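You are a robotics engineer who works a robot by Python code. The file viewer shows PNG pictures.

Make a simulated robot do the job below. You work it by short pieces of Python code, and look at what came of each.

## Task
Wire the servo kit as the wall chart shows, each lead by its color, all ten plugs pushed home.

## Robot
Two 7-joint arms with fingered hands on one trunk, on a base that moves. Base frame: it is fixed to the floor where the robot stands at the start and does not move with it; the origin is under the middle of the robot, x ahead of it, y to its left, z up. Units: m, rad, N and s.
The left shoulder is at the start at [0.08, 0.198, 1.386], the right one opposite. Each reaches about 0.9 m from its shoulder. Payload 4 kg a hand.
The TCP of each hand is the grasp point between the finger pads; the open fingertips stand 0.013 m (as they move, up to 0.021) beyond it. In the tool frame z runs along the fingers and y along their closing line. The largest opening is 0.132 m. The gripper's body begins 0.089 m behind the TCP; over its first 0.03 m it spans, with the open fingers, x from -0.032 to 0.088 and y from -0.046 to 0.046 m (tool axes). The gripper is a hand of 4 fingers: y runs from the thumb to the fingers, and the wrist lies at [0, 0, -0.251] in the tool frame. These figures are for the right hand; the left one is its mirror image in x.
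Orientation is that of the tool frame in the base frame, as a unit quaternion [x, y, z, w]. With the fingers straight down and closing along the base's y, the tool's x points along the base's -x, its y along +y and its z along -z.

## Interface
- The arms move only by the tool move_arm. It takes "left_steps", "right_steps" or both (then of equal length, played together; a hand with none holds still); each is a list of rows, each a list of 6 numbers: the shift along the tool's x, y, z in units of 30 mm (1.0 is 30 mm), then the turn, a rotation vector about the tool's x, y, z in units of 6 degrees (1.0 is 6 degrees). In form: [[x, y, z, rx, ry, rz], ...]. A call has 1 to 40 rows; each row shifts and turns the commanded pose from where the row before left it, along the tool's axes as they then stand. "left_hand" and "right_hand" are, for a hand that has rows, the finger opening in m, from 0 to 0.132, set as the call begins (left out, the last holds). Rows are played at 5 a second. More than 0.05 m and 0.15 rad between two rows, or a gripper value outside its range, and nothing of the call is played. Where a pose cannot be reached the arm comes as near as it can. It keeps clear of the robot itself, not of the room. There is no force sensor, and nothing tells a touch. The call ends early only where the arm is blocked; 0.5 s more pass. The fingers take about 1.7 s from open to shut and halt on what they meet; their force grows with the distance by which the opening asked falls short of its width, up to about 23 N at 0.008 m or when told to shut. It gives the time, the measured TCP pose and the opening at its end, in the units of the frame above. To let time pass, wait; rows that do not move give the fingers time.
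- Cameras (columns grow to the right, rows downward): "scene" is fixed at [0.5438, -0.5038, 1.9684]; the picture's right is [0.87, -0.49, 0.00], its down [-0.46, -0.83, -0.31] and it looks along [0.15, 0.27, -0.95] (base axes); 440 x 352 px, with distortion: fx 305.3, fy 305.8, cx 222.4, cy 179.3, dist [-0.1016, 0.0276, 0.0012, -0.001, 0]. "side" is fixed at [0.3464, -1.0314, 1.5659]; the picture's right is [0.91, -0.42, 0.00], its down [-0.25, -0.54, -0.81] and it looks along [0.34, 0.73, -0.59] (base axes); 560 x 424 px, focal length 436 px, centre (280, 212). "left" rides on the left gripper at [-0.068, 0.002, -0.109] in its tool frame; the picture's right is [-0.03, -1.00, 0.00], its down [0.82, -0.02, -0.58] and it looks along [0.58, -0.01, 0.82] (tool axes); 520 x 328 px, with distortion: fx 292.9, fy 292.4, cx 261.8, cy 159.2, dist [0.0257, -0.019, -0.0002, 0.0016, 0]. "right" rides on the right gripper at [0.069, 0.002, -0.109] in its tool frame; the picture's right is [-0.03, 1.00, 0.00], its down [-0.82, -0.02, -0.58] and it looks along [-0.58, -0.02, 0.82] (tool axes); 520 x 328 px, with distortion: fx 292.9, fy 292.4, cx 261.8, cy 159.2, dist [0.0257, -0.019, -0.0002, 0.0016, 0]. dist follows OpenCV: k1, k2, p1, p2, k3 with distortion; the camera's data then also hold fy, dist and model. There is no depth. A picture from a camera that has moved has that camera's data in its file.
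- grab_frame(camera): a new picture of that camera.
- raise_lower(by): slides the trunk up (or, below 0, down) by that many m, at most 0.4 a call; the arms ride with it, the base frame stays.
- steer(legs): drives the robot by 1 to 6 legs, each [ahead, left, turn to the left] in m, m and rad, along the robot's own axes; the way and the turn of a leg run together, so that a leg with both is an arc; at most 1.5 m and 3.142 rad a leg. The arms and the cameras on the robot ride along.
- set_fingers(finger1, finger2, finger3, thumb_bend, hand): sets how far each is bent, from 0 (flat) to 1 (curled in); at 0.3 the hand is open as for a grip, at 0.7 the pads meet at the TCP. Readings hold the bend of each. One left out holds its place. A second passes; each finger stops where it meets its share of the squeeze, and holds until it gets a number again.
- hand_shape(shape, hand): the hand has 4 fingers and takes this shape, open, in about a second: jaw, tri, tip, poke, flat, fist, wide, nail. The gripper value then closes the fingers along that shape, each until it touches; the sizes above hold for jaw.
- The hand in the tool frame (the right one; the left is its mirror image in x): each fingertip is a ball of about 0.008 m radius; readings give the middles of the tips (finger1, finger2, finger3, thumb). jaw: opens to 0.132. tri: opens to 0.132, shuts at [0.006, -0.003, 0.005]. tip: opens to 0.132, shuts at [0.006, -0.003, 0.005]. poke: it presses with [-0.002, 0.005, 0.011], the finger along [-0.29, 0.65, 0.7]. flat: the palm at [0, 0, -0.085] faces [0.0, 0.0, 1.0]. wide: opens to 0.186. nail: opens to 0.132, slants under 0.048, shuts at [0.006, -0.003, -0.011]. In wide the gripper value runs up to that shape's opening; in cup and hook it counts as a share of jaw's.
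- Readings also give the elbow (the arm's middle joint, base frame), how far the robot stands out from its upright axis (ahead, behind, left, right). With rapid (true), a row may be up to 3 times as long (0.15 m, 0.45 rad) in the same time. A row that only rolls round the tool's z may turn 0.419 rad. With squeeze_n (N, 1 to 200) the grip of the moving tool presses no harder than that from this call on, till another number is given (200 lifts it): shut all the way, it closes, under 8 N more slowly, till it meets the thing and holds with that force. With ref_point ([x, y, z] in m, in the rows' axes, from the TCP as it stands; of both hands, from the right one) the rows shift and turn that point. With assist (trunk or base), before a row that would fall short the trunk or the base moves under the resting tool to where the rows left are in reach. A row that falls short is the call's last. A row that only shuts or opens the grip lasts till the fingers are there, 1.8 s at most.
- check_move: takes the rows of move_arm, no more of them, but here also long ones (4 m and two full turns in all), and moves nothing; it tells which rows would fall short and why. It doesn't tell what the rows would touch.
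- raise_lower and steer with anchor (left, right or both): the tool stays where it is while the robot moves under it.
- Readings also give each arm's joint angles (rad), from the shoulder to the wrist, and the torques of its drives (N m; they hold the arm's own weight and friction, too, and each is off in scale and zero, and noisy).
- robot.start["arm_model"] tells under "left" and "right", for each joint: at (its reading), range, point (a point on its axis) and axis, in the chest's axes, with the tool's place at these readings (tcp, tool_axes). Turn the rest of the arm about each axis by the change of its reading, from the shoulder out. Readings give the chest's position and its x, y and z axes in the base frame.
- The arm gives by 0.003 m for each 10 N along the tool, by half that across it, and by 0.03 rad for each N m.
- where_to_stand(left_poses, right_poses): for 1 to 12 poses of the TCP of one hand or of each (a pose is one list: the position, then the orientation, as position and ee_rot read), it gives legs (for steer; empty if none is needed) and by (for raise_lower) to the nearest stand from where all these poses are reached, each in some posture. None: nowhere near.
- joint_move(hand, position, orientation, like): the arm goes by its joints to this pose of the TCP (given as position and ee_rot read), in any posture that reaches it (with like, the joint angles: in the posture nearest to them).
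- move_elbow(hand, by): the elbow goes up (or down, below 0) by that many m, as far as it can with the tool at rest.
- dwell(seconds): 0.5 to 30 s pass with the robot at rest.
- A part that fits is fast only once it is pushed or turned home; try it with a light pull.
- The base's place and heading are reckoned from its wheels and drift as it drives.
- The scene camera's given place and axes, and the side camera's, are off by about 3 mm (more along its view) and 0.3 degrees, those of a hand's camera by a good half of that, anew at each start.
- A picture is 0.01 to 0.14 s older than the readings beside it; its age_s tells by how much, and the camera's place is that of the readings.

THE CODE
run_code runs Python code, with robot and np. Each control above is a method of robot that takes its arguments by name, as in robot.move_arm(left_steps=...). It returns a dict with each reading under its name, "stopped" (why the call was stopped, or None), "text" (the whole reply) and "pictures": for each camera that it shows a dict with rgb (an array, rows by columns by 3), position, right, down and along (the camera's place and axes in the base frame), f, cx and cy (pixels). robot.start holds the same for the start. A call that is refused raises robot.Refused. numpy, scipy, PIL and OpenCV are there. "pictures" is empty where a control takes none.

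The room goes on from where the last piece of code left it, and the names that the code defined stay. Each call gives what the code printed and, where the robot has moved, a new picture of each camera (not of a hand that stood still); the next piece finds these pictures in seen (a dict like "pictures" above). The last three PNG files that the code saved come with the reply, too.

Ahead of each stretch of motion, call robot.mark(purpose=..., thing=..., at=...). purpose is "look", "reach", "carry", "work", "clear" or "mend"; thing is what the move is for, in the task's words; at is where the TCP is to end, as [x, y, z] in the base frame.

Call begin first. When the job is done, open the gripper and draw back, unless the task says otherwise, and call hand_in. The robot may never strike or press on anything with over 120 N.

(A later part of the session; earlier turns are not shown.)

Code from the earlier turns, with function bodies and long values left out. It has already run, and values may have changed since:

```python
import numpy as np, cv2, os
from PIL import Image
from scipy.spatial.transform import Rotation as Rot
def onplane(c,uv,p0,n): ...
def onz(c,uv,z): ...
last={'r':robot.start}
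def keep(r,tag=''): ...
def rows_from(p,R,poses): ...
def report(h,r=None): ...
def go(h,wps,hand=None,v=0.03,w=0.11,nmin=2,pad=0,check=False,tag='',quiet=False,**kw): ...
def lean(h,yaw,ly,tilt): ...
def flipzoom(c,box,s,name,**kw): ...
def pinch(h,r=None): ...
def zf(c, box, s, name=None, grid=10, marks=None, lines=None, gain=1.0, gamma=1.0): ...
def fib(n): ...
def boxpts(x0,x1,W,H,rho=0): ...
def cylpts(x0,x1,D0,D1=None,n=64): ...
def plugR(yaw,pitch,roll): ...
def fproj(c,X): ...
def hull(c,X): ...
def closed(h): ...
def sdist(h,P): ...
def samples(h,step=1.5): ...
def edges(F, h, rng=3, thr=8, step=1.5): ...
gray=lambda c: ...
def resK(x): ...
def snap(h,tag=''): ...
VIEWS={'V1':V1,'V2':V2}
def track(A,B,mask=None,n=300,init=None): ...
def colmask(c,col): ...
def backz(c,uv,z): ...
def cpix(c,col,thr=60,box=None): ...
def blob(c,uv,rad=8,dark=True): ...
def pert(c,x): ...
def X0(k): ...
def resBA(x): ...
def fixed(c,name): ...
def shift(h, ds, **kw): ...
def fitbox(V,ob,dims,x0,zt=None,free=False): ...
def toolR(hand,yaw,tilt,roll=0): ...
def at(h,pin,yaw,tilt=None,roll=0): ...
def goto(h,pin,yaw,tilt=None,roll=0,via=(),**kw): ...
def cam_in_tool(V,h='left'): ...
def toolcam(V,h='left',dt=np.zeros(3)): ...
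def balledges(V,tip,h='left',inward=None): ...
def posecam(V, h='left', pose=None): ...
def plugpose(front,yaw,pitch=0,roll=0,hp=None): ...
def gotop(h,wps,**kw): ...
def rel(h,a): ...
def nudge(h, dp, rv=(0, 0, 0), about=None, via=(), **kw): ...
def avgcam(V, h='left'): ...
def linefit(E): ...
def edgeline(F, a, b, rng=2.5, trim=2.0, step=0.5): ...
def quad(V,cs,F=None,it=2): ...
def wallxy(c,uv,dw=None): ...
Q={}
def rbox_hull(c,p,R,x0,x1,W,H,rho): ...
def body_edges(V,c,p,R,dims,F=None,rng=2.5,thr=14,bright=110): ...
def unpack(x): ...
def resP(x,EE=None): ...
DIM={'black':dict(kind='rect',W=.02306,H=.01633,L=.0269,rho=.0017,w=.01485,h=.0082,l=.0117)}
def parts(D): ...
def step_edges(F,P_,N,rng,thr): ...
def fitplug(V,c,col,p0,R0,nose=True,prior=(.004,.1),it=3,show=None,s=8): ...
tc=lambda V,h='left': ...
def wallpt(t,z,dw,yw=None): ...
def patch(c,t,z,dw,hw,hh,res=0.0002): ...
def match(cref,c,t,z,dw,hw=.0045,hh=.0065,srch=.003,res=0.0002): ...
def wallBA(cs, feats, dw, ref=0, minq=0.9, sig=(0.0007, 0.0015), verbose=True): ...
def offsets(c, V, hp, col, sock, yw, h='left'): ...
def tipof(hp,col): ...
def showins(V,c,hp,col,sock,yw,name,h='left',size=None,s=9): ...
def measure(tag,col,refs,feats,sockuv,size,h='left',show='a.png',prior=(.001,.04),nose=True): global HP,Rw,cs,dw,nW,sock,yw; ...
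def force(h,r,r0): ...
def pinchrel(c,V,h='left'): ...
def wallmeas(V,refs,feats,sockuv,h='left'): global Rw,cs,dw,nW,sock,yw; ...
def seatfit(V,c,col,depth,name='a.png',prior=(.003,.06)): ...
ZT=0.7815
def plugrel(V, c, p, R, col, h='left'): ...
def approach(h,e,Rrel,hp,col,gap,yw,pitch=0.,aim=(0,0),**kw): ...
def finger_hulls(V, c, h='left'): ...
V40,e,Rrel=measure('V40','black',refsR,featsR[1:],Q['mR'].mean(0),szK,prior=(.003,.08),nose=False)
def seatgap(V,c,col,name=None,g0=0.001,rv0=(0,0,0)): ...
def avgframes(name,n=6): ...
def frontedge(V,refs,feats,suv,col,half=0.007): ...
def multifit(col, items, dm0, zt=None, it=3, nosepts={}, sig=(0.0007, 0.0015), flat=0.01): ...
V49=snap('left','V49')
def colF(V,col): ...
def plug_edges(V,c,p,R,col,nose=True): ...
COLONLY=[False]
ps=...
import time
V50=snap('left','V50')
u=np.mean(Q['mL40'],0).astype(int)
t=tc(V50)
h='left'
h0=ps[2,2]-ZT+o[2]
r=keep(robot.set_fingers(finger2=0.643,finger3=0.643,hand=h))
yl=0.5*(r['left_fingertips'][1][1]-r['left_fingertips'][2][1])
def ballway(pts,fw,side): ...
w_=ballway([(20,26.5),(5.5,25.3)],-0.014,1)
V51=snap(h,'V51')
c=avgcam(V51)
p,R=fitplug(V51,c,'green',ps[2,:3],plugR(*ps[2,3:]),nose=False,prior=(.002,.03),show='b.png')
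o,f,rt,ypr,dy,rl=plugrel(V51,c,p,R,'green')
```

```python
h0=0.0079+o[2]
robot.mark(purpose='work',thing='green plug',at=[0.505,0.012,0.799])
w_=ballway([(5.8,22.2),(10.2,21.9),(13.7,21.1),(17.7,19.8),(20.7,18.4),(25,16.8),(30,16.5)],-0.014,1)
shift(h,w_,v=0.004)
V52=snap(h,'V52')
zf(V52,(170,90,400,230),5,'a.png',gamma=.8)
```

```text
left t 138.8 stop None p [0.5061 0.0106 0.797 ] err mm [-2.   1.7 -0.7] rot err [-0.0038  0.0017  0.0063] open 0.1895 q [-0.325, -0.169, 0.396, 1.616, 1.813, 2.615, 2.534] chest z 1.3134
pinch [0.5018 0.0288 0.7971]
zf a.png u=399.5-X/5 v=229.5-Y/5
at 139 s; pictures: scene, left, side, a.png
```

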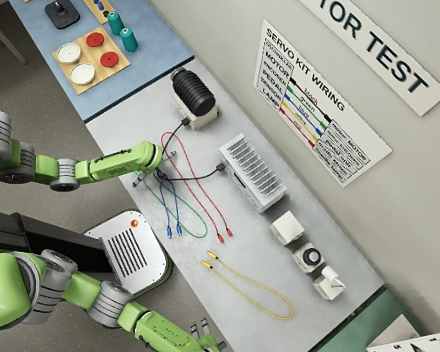

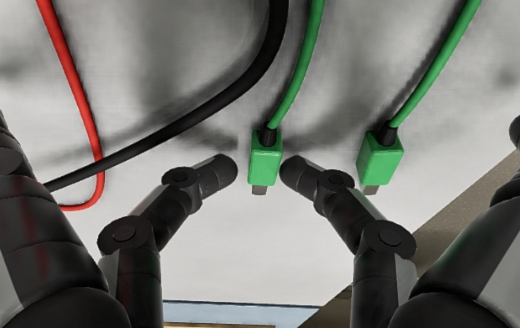

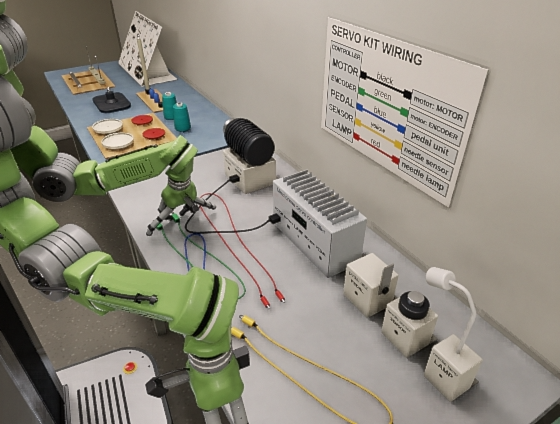

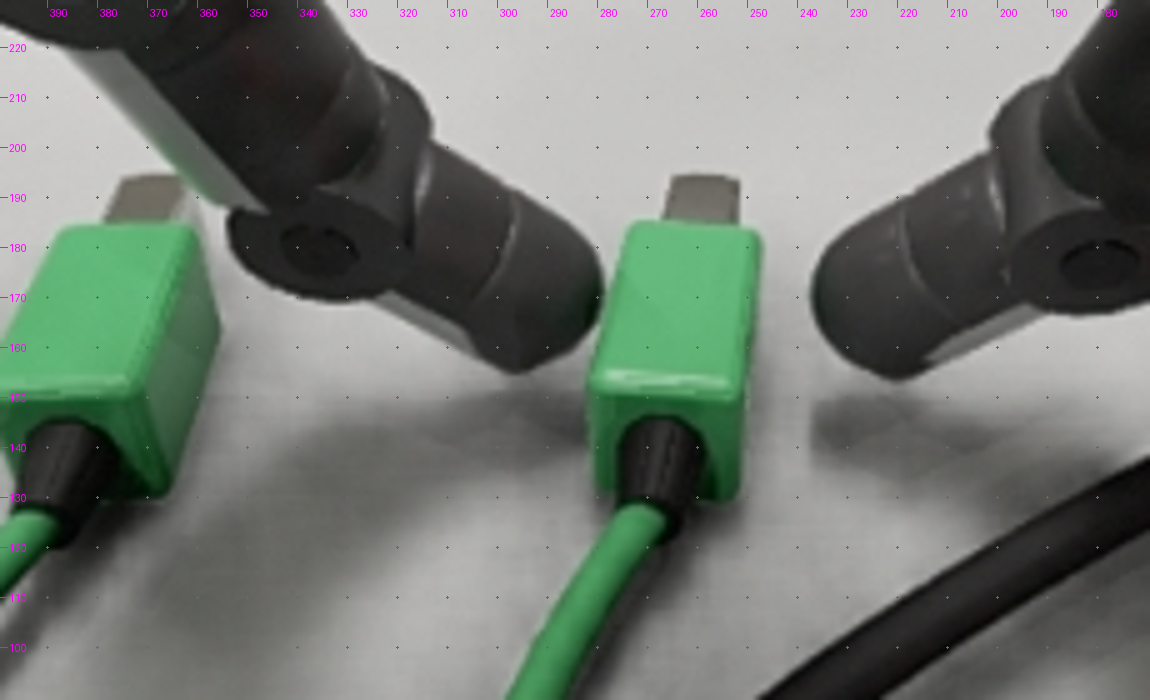

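```python
c=avgcam(V52)
p,R=fitplug(V52,c,'green',p+0.009*rt,plugR(ypr[0]-0.05,0,0),nose=False,prior=(.003,.06),show='b.png')
o,f,rt,ypr,dy,rl=plugrel(V52,c,p,R,'green');PG=(p,R)
def sim2(paths,W,H,rho,muf,mub,tw=0.0,kf=1.5,T=None,sp=None,rec=False):
    # units mm, N; overdamped planar model, many cases at once. paths: (n,m,2) ball centre samples
    n,m,_=paths.shape;x=np.zeros(n);z=H/2*np.ones(n);a=np.zeros(n);mg=0.1;kb=3.;hw=W/2-rho;hh=H/2-rho
    sb=np.zeros((4,n));sf=np.zeros((2,n));cx=np.array([1,1,-1,-1])[:,None];cz=np.array([1,-1,1,-1])[:,None];dx=dz=da=np.zeros(n);out=[];pb=paths[:,0]
    for i in range(m):
        b0=paths[:,i];db=b0-pb;pb=b0;ca,sa=np.cos(a),np.sin(a)  # a: clockwise
        rx=cx*hw*ca+cz*hh*sa;rz=-cx*hw*sa+cz*hh*ca-rho
        N=np.maximum(-(z+rz),0)*kb;sb=np.clip(sb-(dx+da*rz)*kb,-mub*N,mub*N)
        Fx=sb.sum(0);Fz=N.sum(0)-mg;M=(rz*sb-rx*N).sum(0)-tw*a/1.57;Nf=0
        for j,off in enumerate([0] if sp is None else [0,-sp]):
            ux,uz=b0[:,0]+off-x,b0[:,1]-z;lx=ux*ca-uz*sa;lz=ux*sa+uz*ca
            qx,qz=np.clip(lx,-hw,hw),np.clip(lz,-hh,hh);ex,ez=lx-qx,lz-qz;dd=np.hypot(ex,ez)+1e-9;nx,nz=(ex*ca+ez*sa)/dd,(-ex*sa+ez*ca)/dd
            Nn=np.maximum(8+rho-dd,0)*kf;px=qx*ca+qz*sa+rho*nx;pz=-qx*sa+qz*ca+rho*nz
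            sl=(db[:,0]-dx-da*pz)*nz-(db[:,1]-dz+da*px)*nx;sf[j]=np.clip(sf[j]+sl*kf,-muf*Nn,muf*Nn)
            fx=-Nn*nx+sf[j]*nz;fz=-Nn*nz-sf[j]*nx;Fx=Fx+fx;Fz=Fz+fz;M=M+pz*fx-px*fz;Nf=Nf+Nn
        dx,dz,da=0.08*Fx,0.08*Fz,0.08*M/60;x=x+dx;z=z+dz;a=a+da
        if rec and i%(m//14)==0: print(np.round([b0[0,0],b0[0,1],x[0],np.degrees(a[0]),Nf[0]],1))
    return x,np.degrees(a)
def mkpath(pts,m=14000,hold=4000):
    P_=np.array(pts,float);s=np.r_[0,np.cumsum(np.linalg.norm(np.diff(P_,axis=0),axis=1))];t=np.r_[np.linspace(0,s[-1],m),np.full(hold,s[-1])]
    return np.stack([np.interp(t,s,P_[:,0]),np.interp(t,s,P_[:,1])],1)
old=[(5.8,25.6),(5.8,22.2),(10.2,21.9),(13.7,21.1),(17.7,19.8),(20.7,18.4),(25,16.8),(30,16.5)]
t0=time.time();print(sim2(mkpath(old)[None],14.5,15.6,1.5,.35,.35,sp=35.2,rec=True),time.time()-t0)
```

```text
plug fit: pts 123 0 rms px 0.48 change mm [ 1.71 -0.85  0.51] deg [ 2.5  0.6 -0.7]
zf b.png u=316.5-X/8 v=234.5-Y/8
plug front [0.4977 0.0412 0.7892] ypr [98.9  0.6  2.5] low z 0.7811
pinch fwd,right,up mm [-12.9   2.5   7.9] hand yaw-plug yaw 4.3 hand roll 0.1 tilt 15.7
[ 5.8 25.6  0.   0.   0. ]
[ 5.8 23.   0.   0.4  0.7]
[ 7.6 22.1  0.9  6.5  1.4]
[10.2 21.9  2.3 16.   1.3]
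[12.8 21.3  3.8 25.4  1.4]
[15.3 20.6  5.4 34.7  1.5]
[17.8 19.8  5.6 45.9  0.3]
[20.2 18.7  6.1 48.5  0. ]
[22.6 17.7  6.8 52.9  0. ]
[25.1 16.8  8.1 60.5  0. ]
[27.7 16.6 10.2 73.4  0. ]
[30.  16.5 12.4 90.   0. ]
[30.  16.5 12.4 90.   0. ]
[30.  16.5 12.4 90.   0. ]
[30.  16.5 12.4 90.   0. ]
(array([12.4041]), array([90.])) 3.2728769779205322
at 139 s; pictures: b.png
```

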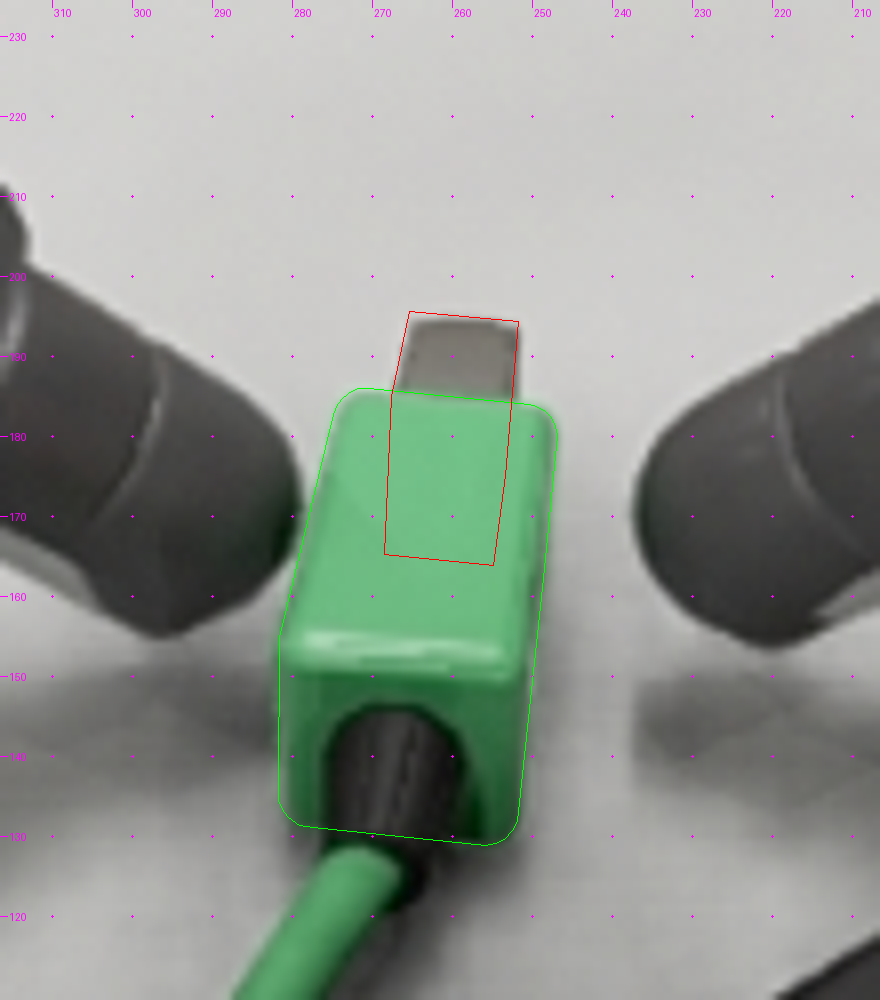

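```python
import itertools
def trial(pts,label):
    cases=list(itertools.product([-1.5,0,1.5],[-1,0,1.5],[.25,.4,.9],[.2,.4],[0.,0.3]))
    P0=mkpath(pts,9000,3000);A=np.array(cases)
    paths=P0[None]+A[:,None,:2]
    x,a=sim2(paths,14.5,15.6,1.5,A[:,2],A[:,3],tw=A[:,4],sp=35.2)
    ok=np.abs(a-90)<8
    print(label,'ok %.2f'%ok.mean(),'by dx',[round(ok[A[:,0]==v].mean(),2) for v in(-1.5,0,1.5)],'dz',[round(ok[A[:,1]==v].mean(),2) for v in(-1,0,1.5)],'muf',[round(ok[A[:,2]==v].mean(),2) for v in(.25,.4,.9)],'mub',[round(ok[A[:,3]==v].mean(),2) for v in(.2,.4)],'tw',[round(ok[A[:,4]==v].mean(),2) for v in(0,.3)],'x',np.round(np.percentile(x[ok],[5,50,95]),1) if ok.any() else '')
trial(old,'old')
trial([(4,26),(4,20.3),(10,20),(14,19),(18,17),(22,14),(25,11),(28,9.5)],'deep')
trial([(3,26),(3,20.3),(10,20),(13.5,18.5),(17,15.5),(20,12),(23,9.5),(27,9.5)],'steep')
```

```text
old ok 0.23 by dx [np.float64(0.33), np.float64(0.25), np.float64(0.11)] dz [np.float64(0.39), np.float64(0.31), np.float64(0.0)] muf [np.float64(0.03), np.float64(0.28), np.float64(0.39)] mub [np.float64(0.13), np.float64(0.33)] tw [np.float64(0.37), np.float64(0.09)] x [ 8.5 10.2 13.8]
deep ok 0.71 by dx [np.float64(0.83), np.float64(0.75), np.float64(0.56)] dz [np.float64(0.86), np.float64(0.75), np.float64(0.53)] muf [np.float64(0.47), np.float64(0.78), np.float64(0.89)] mub [np.float64(0.56), np.float64(0.87)] tw [np.float64(0.89), np.float64(0.54)] x [ 7.1  8.6 10.4]
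steep ok 0.88 by dx [np.float64(0.97), np.float64(0.89), np.float64(0.78)] dz [np.float64(0.97), np.float64(0.92), np.float64(0.75)] muf [np.float64(0.75), np.float64(0.92), np.float64(0.97)] mub [np.float64(0.78), np.float64(0.98)] tw [np.float64(0.96), np.float64(0.8)] x [6.1 7.6 9.1]
at 139 s; pictures: none, as the robot has not moved
```

```python
trial([(2,26),(2,20),(8.5,19.7),(12,18.3),(15.5,15.5),(18.5,12),(21.5,9.5),(26,9.5)],'s2')
trial([(1.5,26),(1.5,19.5),(7,19.3),(10.5,18),(14,15.3),(17,12),(20,9.5),(25,9.5)],'s3')
best=[(2,26),(2,20),(8.5,19.7),(12,18.3),(15.5,15.5),(18.5,12),(21.5,9.5),(26,9.5)]
print(sim2(mkpath(best)[None],14.5,15.6,1.5,.35,.35,sp=35.2,rec=True))
print(sim2(mkpath(best)[None],14.5,17.5,1.0,.35,.9,sp=35.2,rec=True))
```

```text
s2 ok 0.94 by dx [np.float64(0.97), np.float64(0.97), np.float64(0.89)] dz [np.float64(1.0), np.float64(0.97), np.float64(0.86)] muf [np.float64(0.86), np.float64(0.97), np.float64(1.0)] mub [np.float64(0.89), np.float64(1.0)] tw [np.float64(0.98), np.float64(0.91)] x [5.1 6.6 8.1]
s3 ok 0.99 by dx [np.float64(1.0), np.float64(1.0), np.float64(0.97)] dz [np.float64(1.0), np.float64(1.0), np.float64(0.97)] muf [np.float64(0.97), np.float64(1.0), np.float64(1.0)] mub [np.float64(0.98), np.float64(1.0)] tw [np.float64(1.0), np.float64(0.98)] x [4.1 5.6 7.1]
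[ 2. 26.  0.  0.  0.]
[ 2.  22.9  0.   0.2  0.8]
[ 2.2 20.   0.1  1.4  4.3]
[ 5.3 19.8  1.4  8.8  4. ]
[ 8.4 19.7  2.9 19.7  4.2]
[11.3 18.6  4.2 28.7  4.8]
[13.8 16.8  5.4 37.5  5.6]
[16.1 14.8  1.4 75.   0. ]
[18.1 12.4  2.6 87.   0. ]
[20.4 10.4  2.8 90.   0. ]
[23.2  9.5  3.8 90.1  0.1]
[26.   9.5  6.6 90.1  0. ]
[26.   9.5  6.6 90.1  0. ]
[26.   9.5  6.6 90.1  0. ]
[26.   9.5  6.6 90.1  0. ]
(array([6.5714]), array([90.0683]))
[ 2. 26.  0.  0.  0.]
[ 2.  22.9  0.   0.6  3.1]
[ 2.2 20.   0.2  1.6  6.5]
[ 5.3 19.8  1.3  8.2  6.1]
[ 8.4 19.7  2.8 17.3  6.1]
[11.3 18.6  4.3 27.4  6.8]
[13.8 16.8  5.8 37.5  7.7]
[16.1 14.8  7.2 47.9  8.5]
[18.1 12.4  8.5 58.3  9.2]
[20.4 10.4  3.4 90.   0. ]
[23.2  9.5  4.7 90.1  0.1]
[26.   9.5  7.5 90.1  0.1]
[26.   9.5  7.5 90.1  0.1]
[26.   9.5  7.5 90.1  0.1]
[26.   9.5  7.5 90.1  0.1]
(array([7.4696]), array([90.1358]))
at 139 s; pictures: none, as the robot has not moved
```

```python
h0=0.0079+o[2];r0=last['r']
robot.mark(purpose='mend',thing='green plug',at=[0.49,0.006,0.801])
w_=ballway([(20.5,22),(16,26.5),(4,26.5),(1.8,24),(1.8,19.8)],-0.014,1)
nudge(h,w_[-1],rv=(0,0,-dy),via=w_[:-1],v=0.007)
V53=snap(h,'V53');print(last['r']['left_fingertips'],force(h,last['r'],r0))
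zf(V53,(170,90,400,230),5,'a.png',gamma=.8)
c=avgcam(V53)
p,R=fitplug(V53,c,'green',*PG,nose=False,prior=(.003,.06),show='b.png')
o1,f1,rt1,ypr1,dy1,rl1=plugrel(V53,c,p,R,'green')
```

```text
left t 140.7 stop None p [0.4886 0.0061 0.8049] err mm [-0.2  1.4  3.2] rot err [ 0.0043 -0.0038  0.0035] open 0.1895 q [-0.368, -0.244, 0.438, 1.676, 1.773, 2.642, 2.471] chest z 1.3129
[[-0.0179, 0.1044, -0.0129], [0.0186, 0.0169, 0.0054], [0.0179, -0.0182, 0.0061], [-0.0183, -0.1009, -0.015]] [-2.4 -0.5 -9.5]
zf a.png u=399.5-X/5 v=229.5-Y/5
plug fit: pts 99 0 rms px 0.32 change mm [ 0.15 -0.38 -0.05] deg [-4.5 -1.1 -1.6]
zf b.png u=286.5-X/8 v=223.5-Y/8
plug front [0.4979 0.0408 0.7891] ypr [97.3 -0.4 -2. ] low z 0.7809
pinch fwd,right,up mm [-15.2 -13.9  16.1] hand yaw-plug yaw 1.6 hand roll -0.3 tilt 16.1
at 141 s; pictures: scene, left, side, a.png, b.png
```

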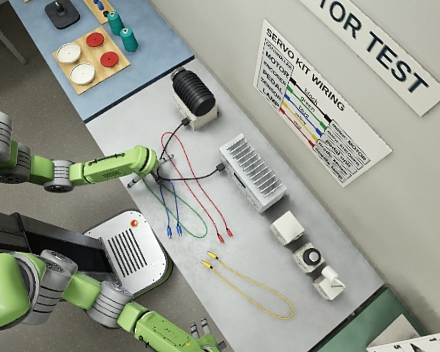

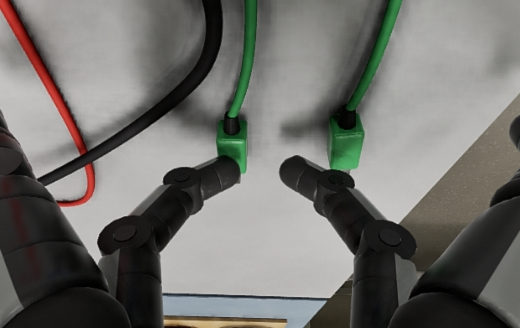

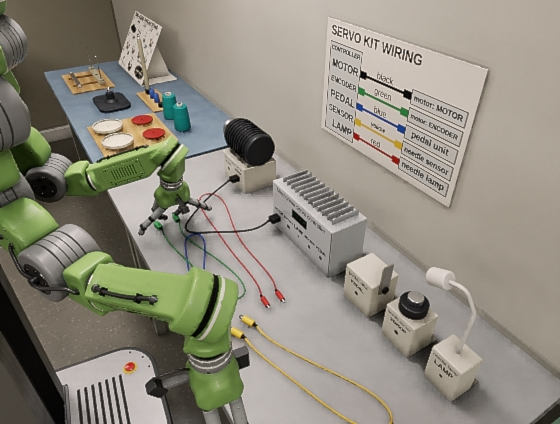

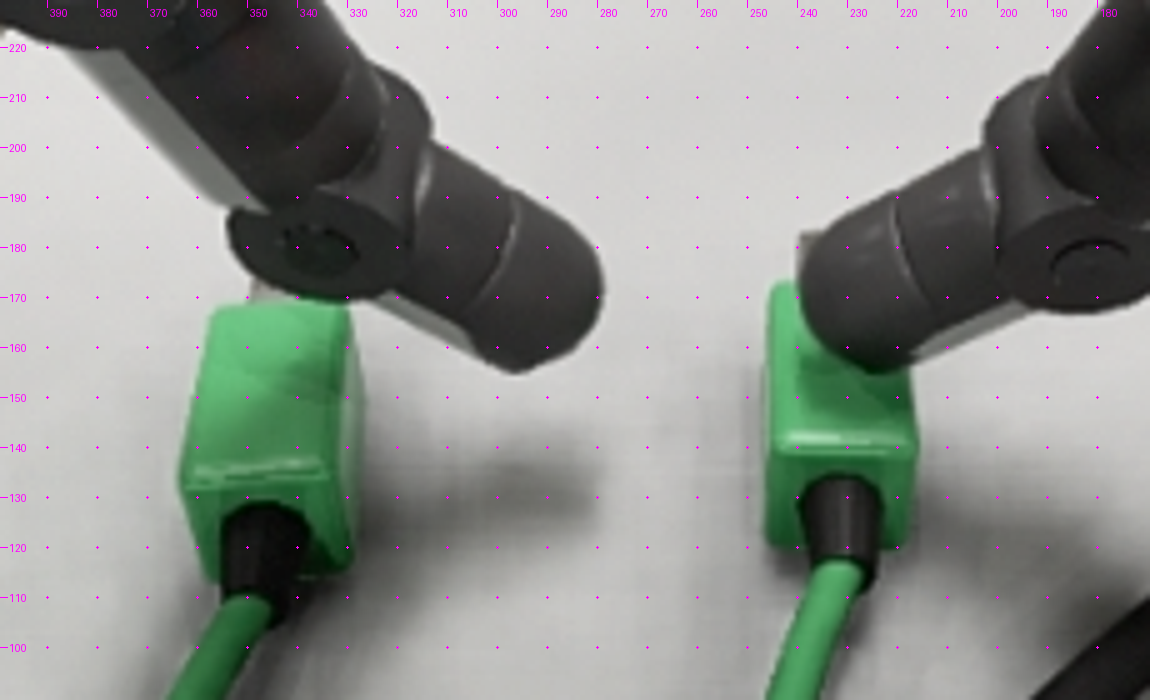

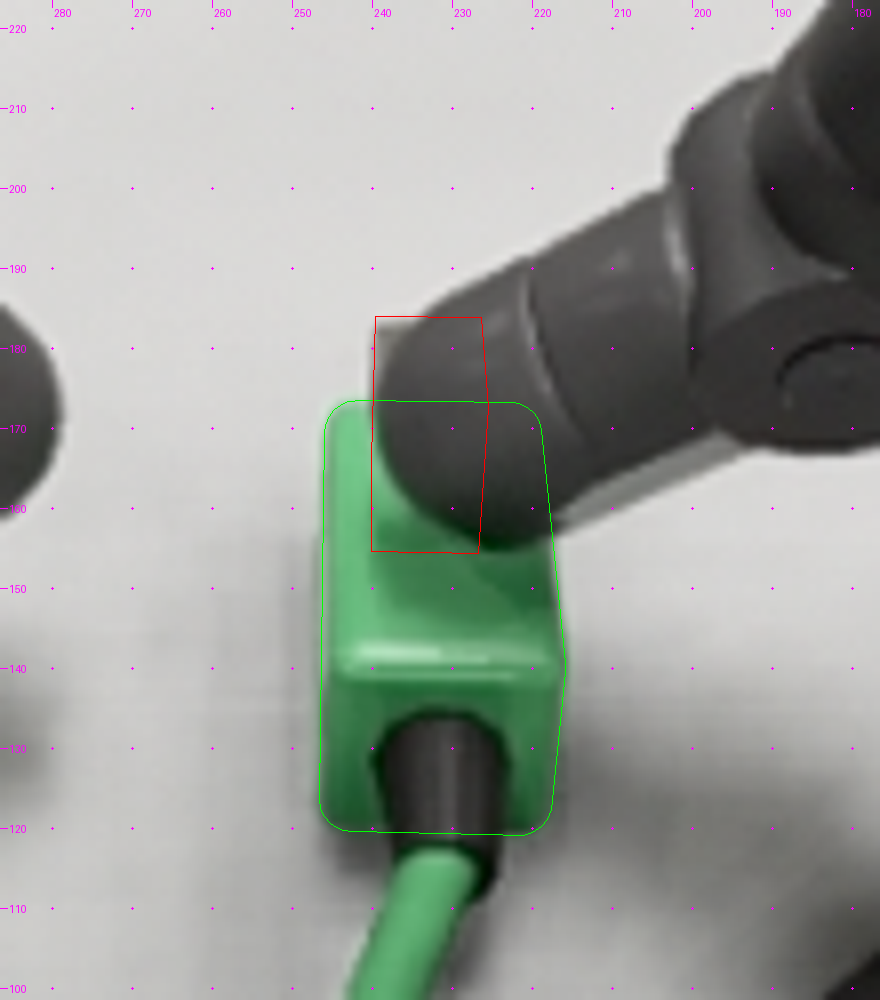

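```python
robot.mark(purpose='work',thing='green plug',at=[0.499,0.008,0.802])
rel=lambda pts,a0:[(a_-a0[0])*1e-3*rt+np.array([0,0,(b_-a0[1])*1e-3]) for a_,b_ in pts]
shift(h,rel([(8,20.1),(11.8,18.9)],(1.8,19.8)),v=0.003)
V54=snap(h,'V54');print(last['r']['left_fingertips'],force(h,last['r'],r0))
zf(V54,(190,100,310,200),8,'a.png',gamma=.8)
```

```text
left t 142.4 stop None p [0.4963 0.0086 0.8002] err mm [-2.4  2.3 -0.6] rot err [-0.0034  0.0028  0.003 ] open 0.1895 q [-0.351, -0.211, 0.414, 1.655, 1.801, 2.618, 2.478] chest z 1.3127
pinch [0.4934 0.0271 0.8003]
[[-0.0179, 0.1044, -0.0129], [0.0184, 0.0199, 0.0065], [0.0179, -0.0182, 0.0061], [-0.0183, -0.1009, -0.015]] [ 0.5 -0.  -1.4]
zf a.png u=309.5-X/8 v=199.5-Y/8
at 142 s; pictures: scene, left, side, a.png
```

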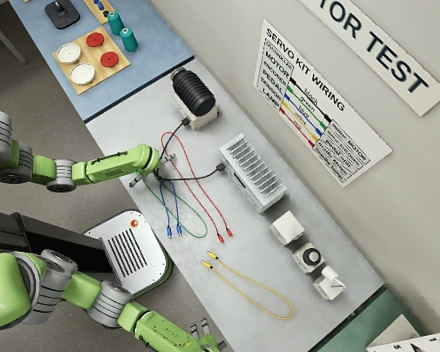

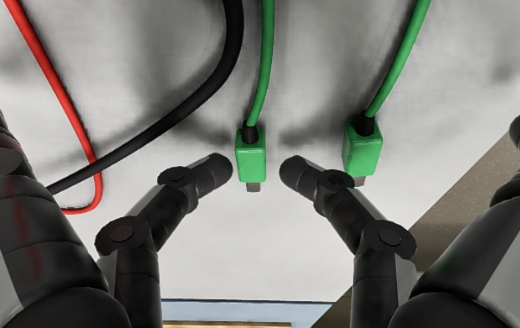

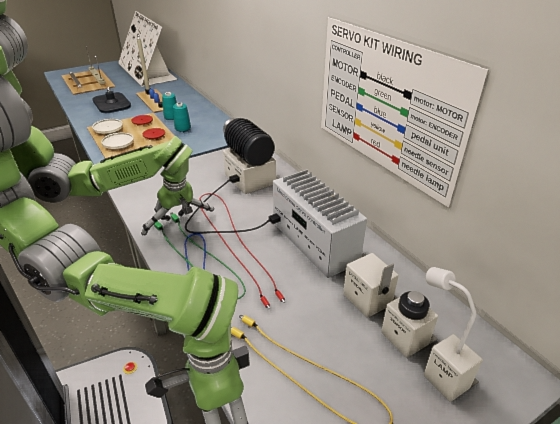

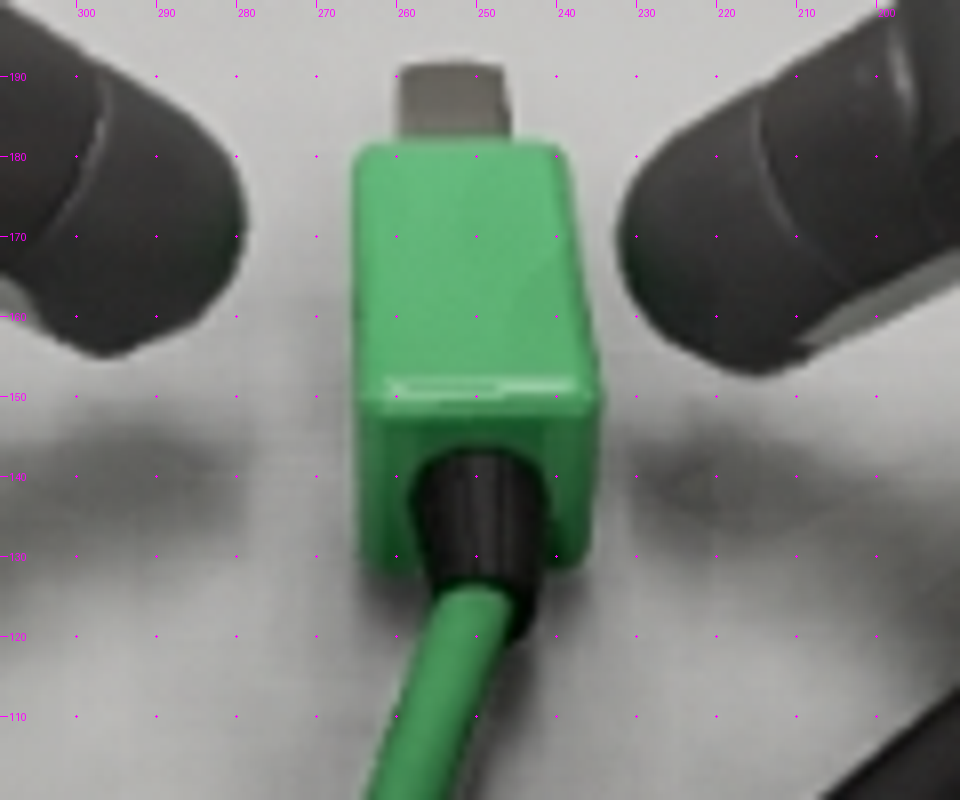

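```python
c=avgcam(V54)
p,R=fitplug(V54,c,'green',PG[0]-0.002*rt,plugR(ypr[0],0,0),nose=False,prior=(.003,.06))
o,f,rt,ypr,dy,rl=plugrel(V54,c,p,R,'green');PG=(p,R)
up=np.array([0,0,1.]);D=np.radians
bot=p[2]-0.0079
def G(fw,a_,b_): return np.array([p[0],p[1],bot])+fw*f+1e-3*a_*rt+1e-3*b_*up   # plug-fixed point, mm right and up
off=pinch(h)-(p+o[0]*f+o[1]*rt+o[2]*up);print('off',off)
yawp=ypr[0]
wps=[at(h,G(-.014,0,22)+off,yawp,D(-12)),at(h,G(-.014,0,12.5)+off,yawp,D(-12)),at(h,G(-.014,6.7,15.8)+off,yawp,D(-12),D(28))]
gotop(h,wps,check=True)
st=(0.1126,-0.1422,0.0014,1.3126)
# black cord near the plug
for uv in [(232,40),(222,70),(200,97),(170,122),(135,143),(100,163)]:
    X=onz(c,uv,ZT+0.0035)-p;print(uv,np.round([1e3*X@f,1e3*X@rt]))
```

```text
plug fit: pts 126 0 rms px 0.23 change mm [-1.94  1.31 -0.32] deg [-0.1 -0.   2.8]
plug front [0.4938 0.0422 0.7889] ypr [101.8  -0.   -0.1] low z 0.7810
pinch fwd,right,up mm [-15.4  -3.9  11.4] hand yaw-plug yaw -2.9 hand roll 0.2 tilt 15.8
off [0.0003 0.0008 0.    ]
12 rows every row is in reach
left fingertips at the last pose, as now bent (base frame): [[0.612, 0.02, 0.77], [0.521, 0.033, 0.787], [0.488, 0.026, 0.804], [0.435, -0.017, 0.867]]
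(232, 40) [-74.   4.]
(222, 70) [-62.   9.]
(200, 97) [-49.  20.]
(170, 122) [-35.  37.]
(135, 143) [-20.  59.]
(100, 163) [-5. 84.]
at 142 s; pictures: scene, side
```

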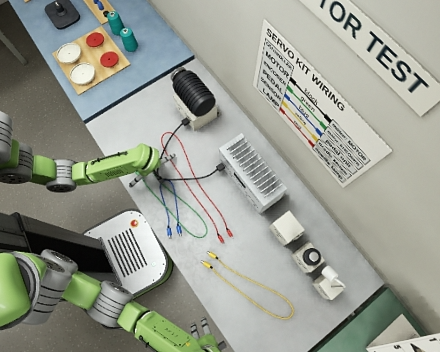

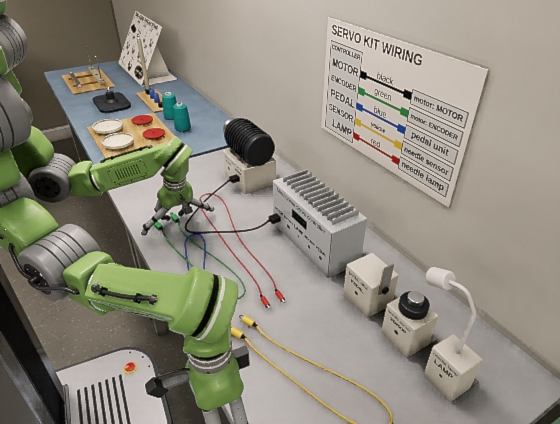

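```python
robot.mark(purpose='reach',thing='green plug',at=list(np.round(at(h,G(-.014,0,12.5),yawp,D(-15))[0],3)))
gotop(h,[at(h,G(-.014,0,17)+off,yawp,D(-5)),at(h,G(-.014,0,12.5)+off,yawp,D(-15))],w=0.08,v=0.006)
V55=snap(h,'V55');c=avgcam(V55)
p1,R1=fitplug(V55,c,'green',*PG,nose=False,prior=(.002,.04),show='b.png')
o1,f1,rt1,ypr1,dy1,rl1=plugrel(V55,c,p1,R1,'green')
```

```text
left t 144.5 stop None p [0.5013 0.0134 0.8035] err mm [-1.4  2.2 -0.1] rot err [-0.001   0.0018  0.0052] open 0.1895 q [0.07, -0.25, 0.26, 1.887, 2.538, 2.346, 2.485] chest z 1.3128
plug fit: pts 149 0 rms px 0.30 change mm [-0.21  0.87 -1.44] deg [0.7 1.4 0.2]
zf b.png u=314.5-X/8 v=247.5-Y/8
plug front [0.4936 0.0431 0.7874] ypr [102.    1.3   0.6] low z 0.7795
pinch fwd,right,up mm [-14.7   1.    6.7] hand yaw-plug yaw -0.1 hand roll -0.1 tilt -14.9
at 145 s; pictures: scene, left, side, b.png
```

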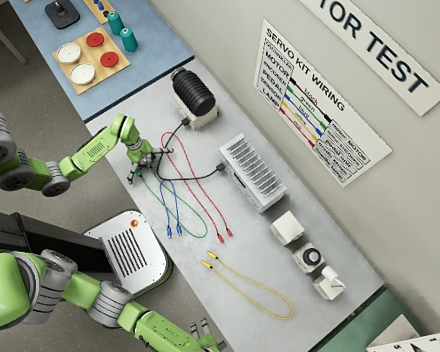

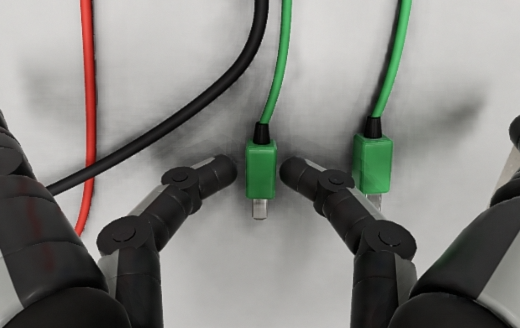

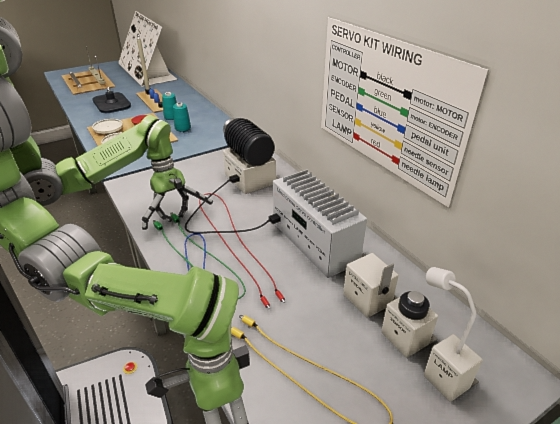

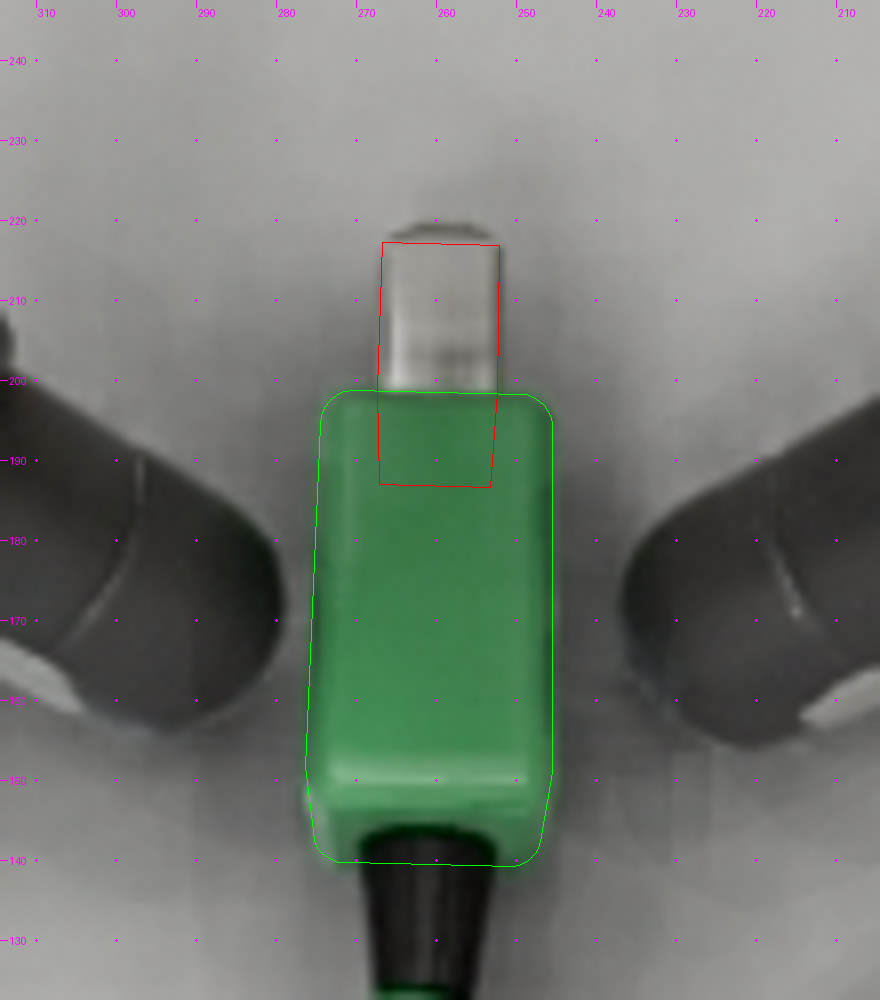

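```python
vv=lambda *Vs:[(V,avgcam(V)) for V in Vs]
items=[(np.r_[PG[0],ypr[0],0,0],vv(V54,V55)),(ps[1],vv(V49,V52,V54,V55))]
items[1]=(ps[1],[items[1][1][0],items[1][1][1],items[0][1][0],items[0][1][1]])
dm=np.array([DIM['green'][k] for k in ['W','H','L','rho','w','h','l']])
for V in (V49,V52,V54,V55): zf(V,(300,90,460,230),5,None)
ps2,cc2=multifit('green',items,dm,zt=ZT)
o1,f1,rt1,ypr1,dy1,rl1=plugrel(V55,cc2[1],ps2[0,:3],plugR(*ps2[0,3:]),'green')
B,Nn=parts(DIM['green'])
ims=[]
for V,c in ((V55,cc2[1]),(V52,cc2[3])):
    ims.append(np.array(zf(V,(235,110,415,235),6,None,gamma=.8,lines=sum([[closed(hull(c,q[:3]+B@plugR(*q[3:]).T)),(closed(hull(c,q[:3]+Nn@plugR(*q[3:]).T)),(255,0,0))] for q in (ps2 if V is V55 else ps2[1:])],[]))))
Image.fromarray(ims[0]).save('a.png');Image.fromarray(ims[1]).save('b.png')
```

```text
zf None u=459.5-X/5 v=229.5-Y/5
zf None u=459.5-X/5 v=229.5-Y/5
zf None u=459.5-X/5 v=229.5-Y/5
zf None u=459.5-X/5 v=229.5-Y/5
{'W': np.float64(14.23), 'H': np.float64(15.73), 'L': np.float64(27.11), 'rho': np.float64(1.98), 'w': np.float64(7.54), 'h': np.float64(12.94), 'l': np.float64(10.77)} cost 112/874
[0.4945 0.0419 0.7896] [102.0847  -0.1667   1.0093]
[0.441  0.0265 0.7894] [107.4304   0.0952  -2.1098]
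plug front [0.4945 0.0419 0.7896] ypr [102.1  -0.2   1. ] low z 0.7816
pinch fwd,right,up mm [-13.7   1.1   4.6] hand yaw-plug yaw -0.3 hand roll -0.1 tilt -14.9
zf None u=414.5-X/6 v=234.5-Y/6
zf None u=414.5-X/6 v=234.5-Y/6
at 145 s; pictures: a.png, b.png
```

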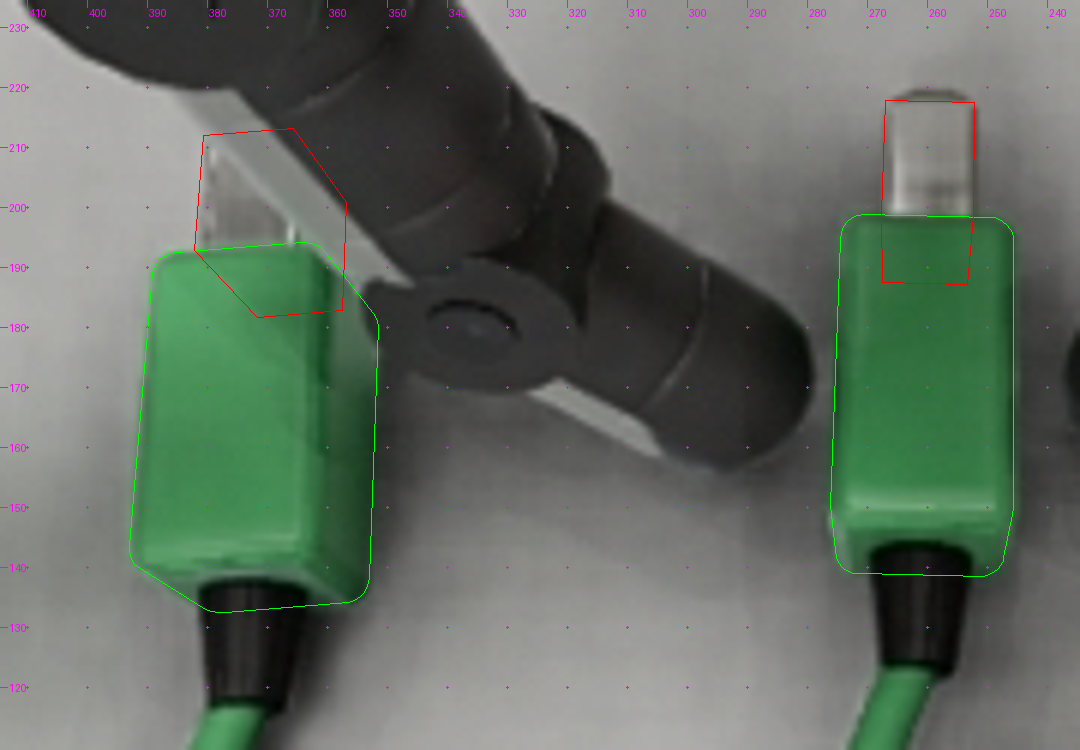

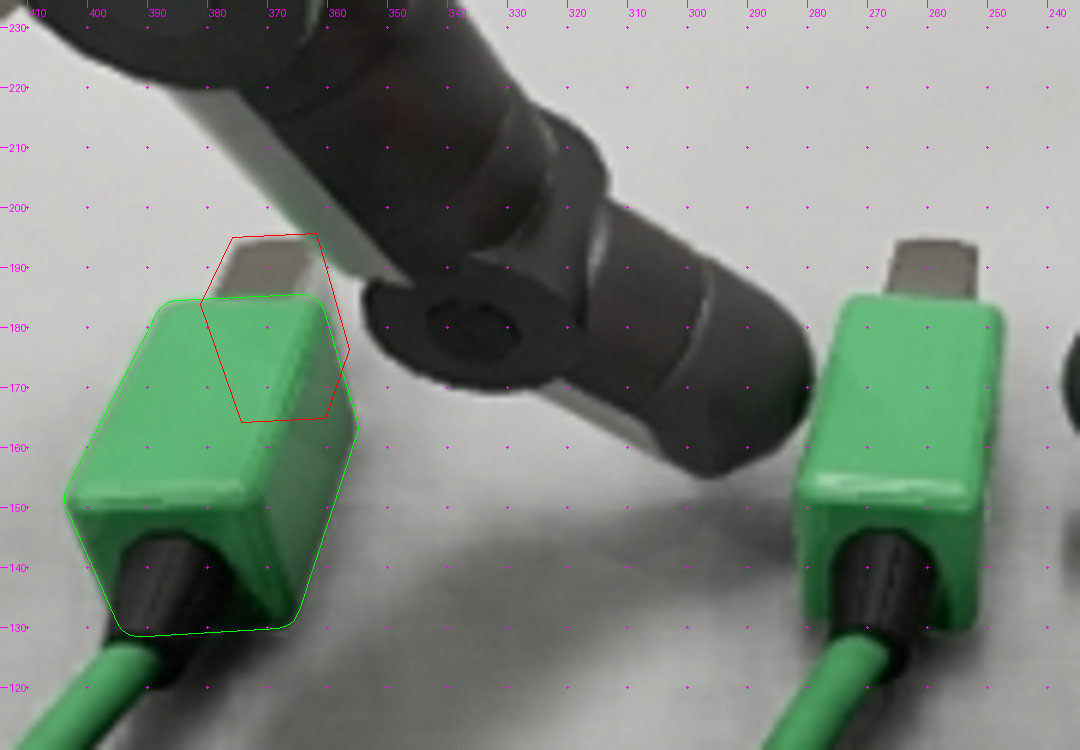

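```python
r=keep(robot.set_fingers(finger1=0.66,finger2=0.667,finger3=0.667,hand=h));print(r['left_fingertips'],r['left_bend'])
r=keep(robot.dwell(seconds=0.7));print(r['left_fingertips'],r['left_bend'])
V56=snap(h,'V56');zf(V56,(130,40,390,240),4,'a.png',gamma=.8)
```

```text
[[-0.0178, 0.0627, 0.0104], [0.018, 0.0141, 0.0054], [0.019, -0.0153, 0.0053], [-0.0183, -0.1009, -0.015]] [0.36, 0.66, 0.65, 0.0]
[[-0.0186, 0.0333, 0.0118], [0.018, 0.0141, 0.0054], [0.019, -0.0153, 0.0053], [-0.0183, -0.1009, -0.015]] [0.53, 0.66, 0.65, 0.0]
zf a.png u=389.5-X/4 v=239.5-Y/4
at 147 s; pictures: scene, left, side, a.png
```

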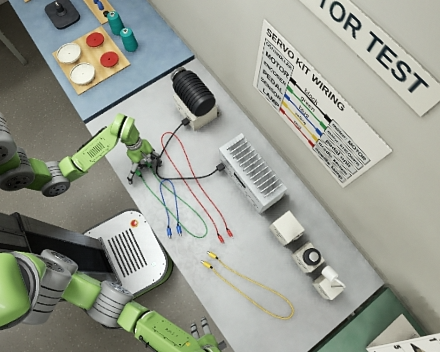

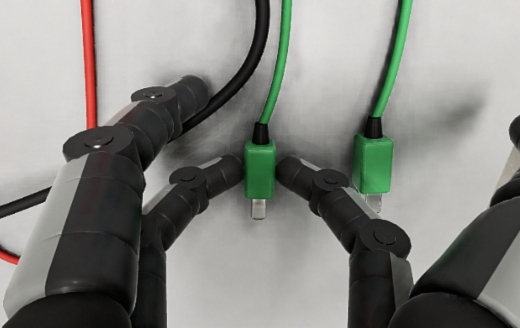

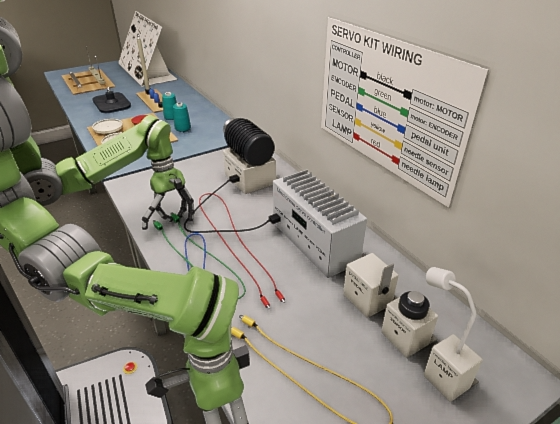

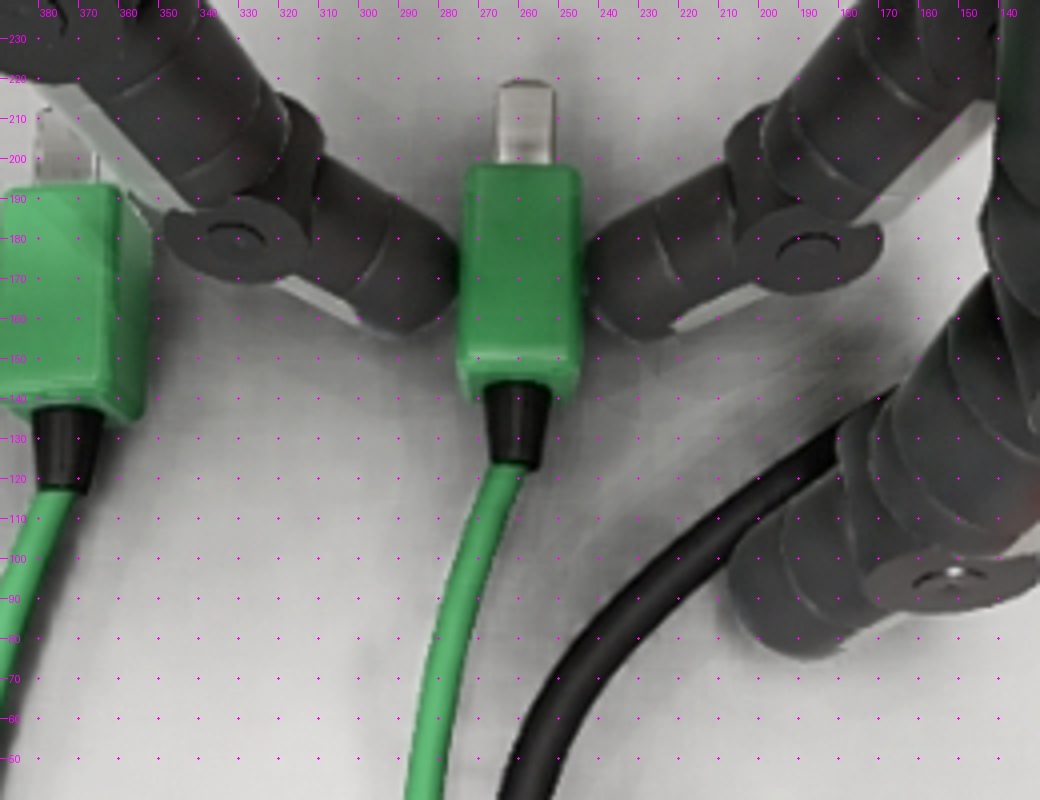

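```python
r=robot.grab_frame(camera='left');print(r['text'])
```

```text
taken
at 148 s; pictures: none, as the robot has not moved
```

```python
V57=snap(h,'V57');zf(V57,(130,40,390,240),4,'a.png',gamma=.8);print(r.keys())
```

```text
zf a.png u=389.5-X/4 v=239.5-Y/4
dict_keys(['stopped', 'text', 'taken', 'pictures'])
at 148 s; pictures: a.png
```

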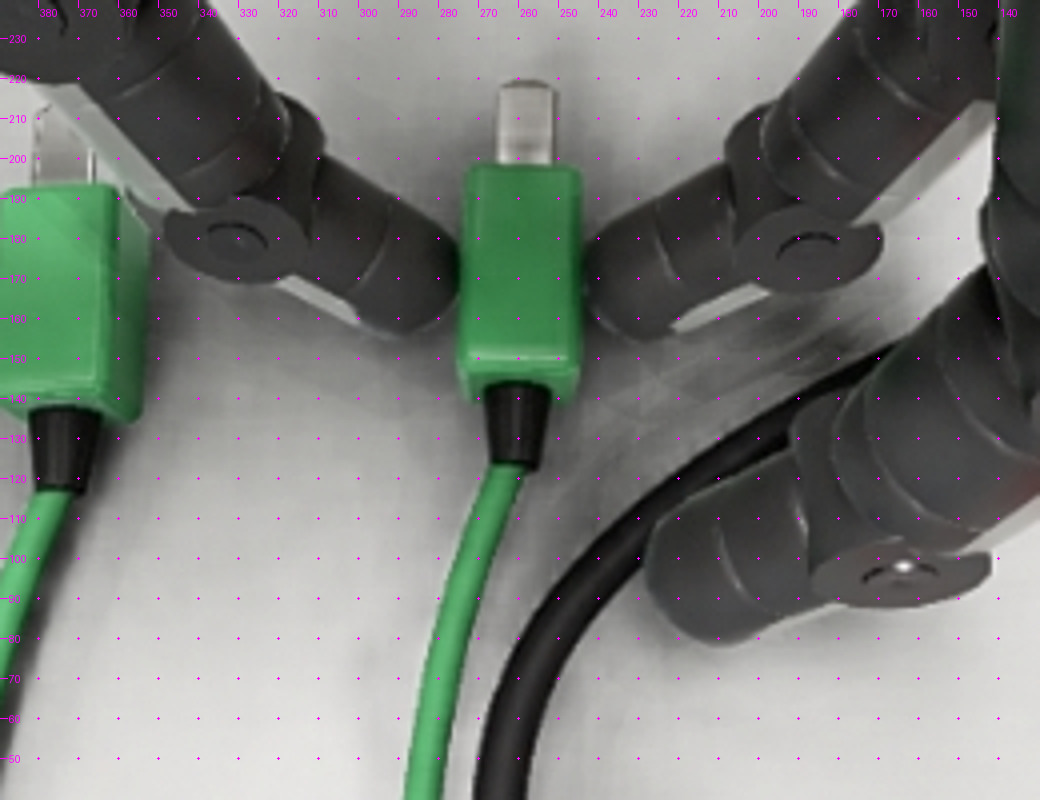

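```python
p,R=ps2[0,:3],plugR(*ps2[0,3:]);PG=(p,R);f,rt=f1,rt1
robot.mark(purpose='work',thing='green plug',at=[0.508,0.015,0.807])
r0=last['r']
nudge(h,0.0067*rt+0.0033*up,rv=D(28)*f,w=0.08)
print(last['r']['left_fingertips'],force(h,last['r'],r0))
V58=snap(h,'V58');zf(V58,(130,40,390,240),4,'a.png',gamma=.8)
c=avgcam(V58);Rr=Rot.from_rotvec(D(28)*f).as_matrix()
p1,R1=fitplug(V58,c,'green',p+0.0067*rt+0.0033*up+0.0046*up-Rr@(0.0046*up),Rr@R,nose=False,prior=(.002,.1),show='b.png')
_=plugrel(V58,c,p1,R1,'green')
```

```text
left t 149.9 stop None p [0.5136 0.0156 0.8057] err mm [ 0.   2.1 -0.1] rot err [ 0.0019 -0.0021  0.0043] open 0.1035 q [0.11, -0.12, 0.803, 0.949, 2.175, 2.882, 2.084] chest z 1.3126
[[-0.018, 0.016, 0.0046], [0.018, 0.0141, 0.0054], [0.019, -0.0153, 0.0053], [-0.0183, -0.1009, -0.015]] [0.7 1.2 4.8]
zf a.png u=389.5-X/4 v=239.5-Y/4
plug fit: pts 100 0 rms px 0.36 change mm [1.34 1.51 0.18] deg [-4.4 -0.2  0.1]
zf b.png u=312.5-X/8 v=248.5-Y/8
plug front [0.5003 0.0444 0.7936] ypr [102.   -0.4  24.6] low z 0.7840
pinch fwd,right,up mm [-14.2   2.4   3.9] hand yaw-plug yaw -0.2 hand roll 27.8 tilt -14.8
at 150 s; pictures: scene, left, side, a.png, b.png
```

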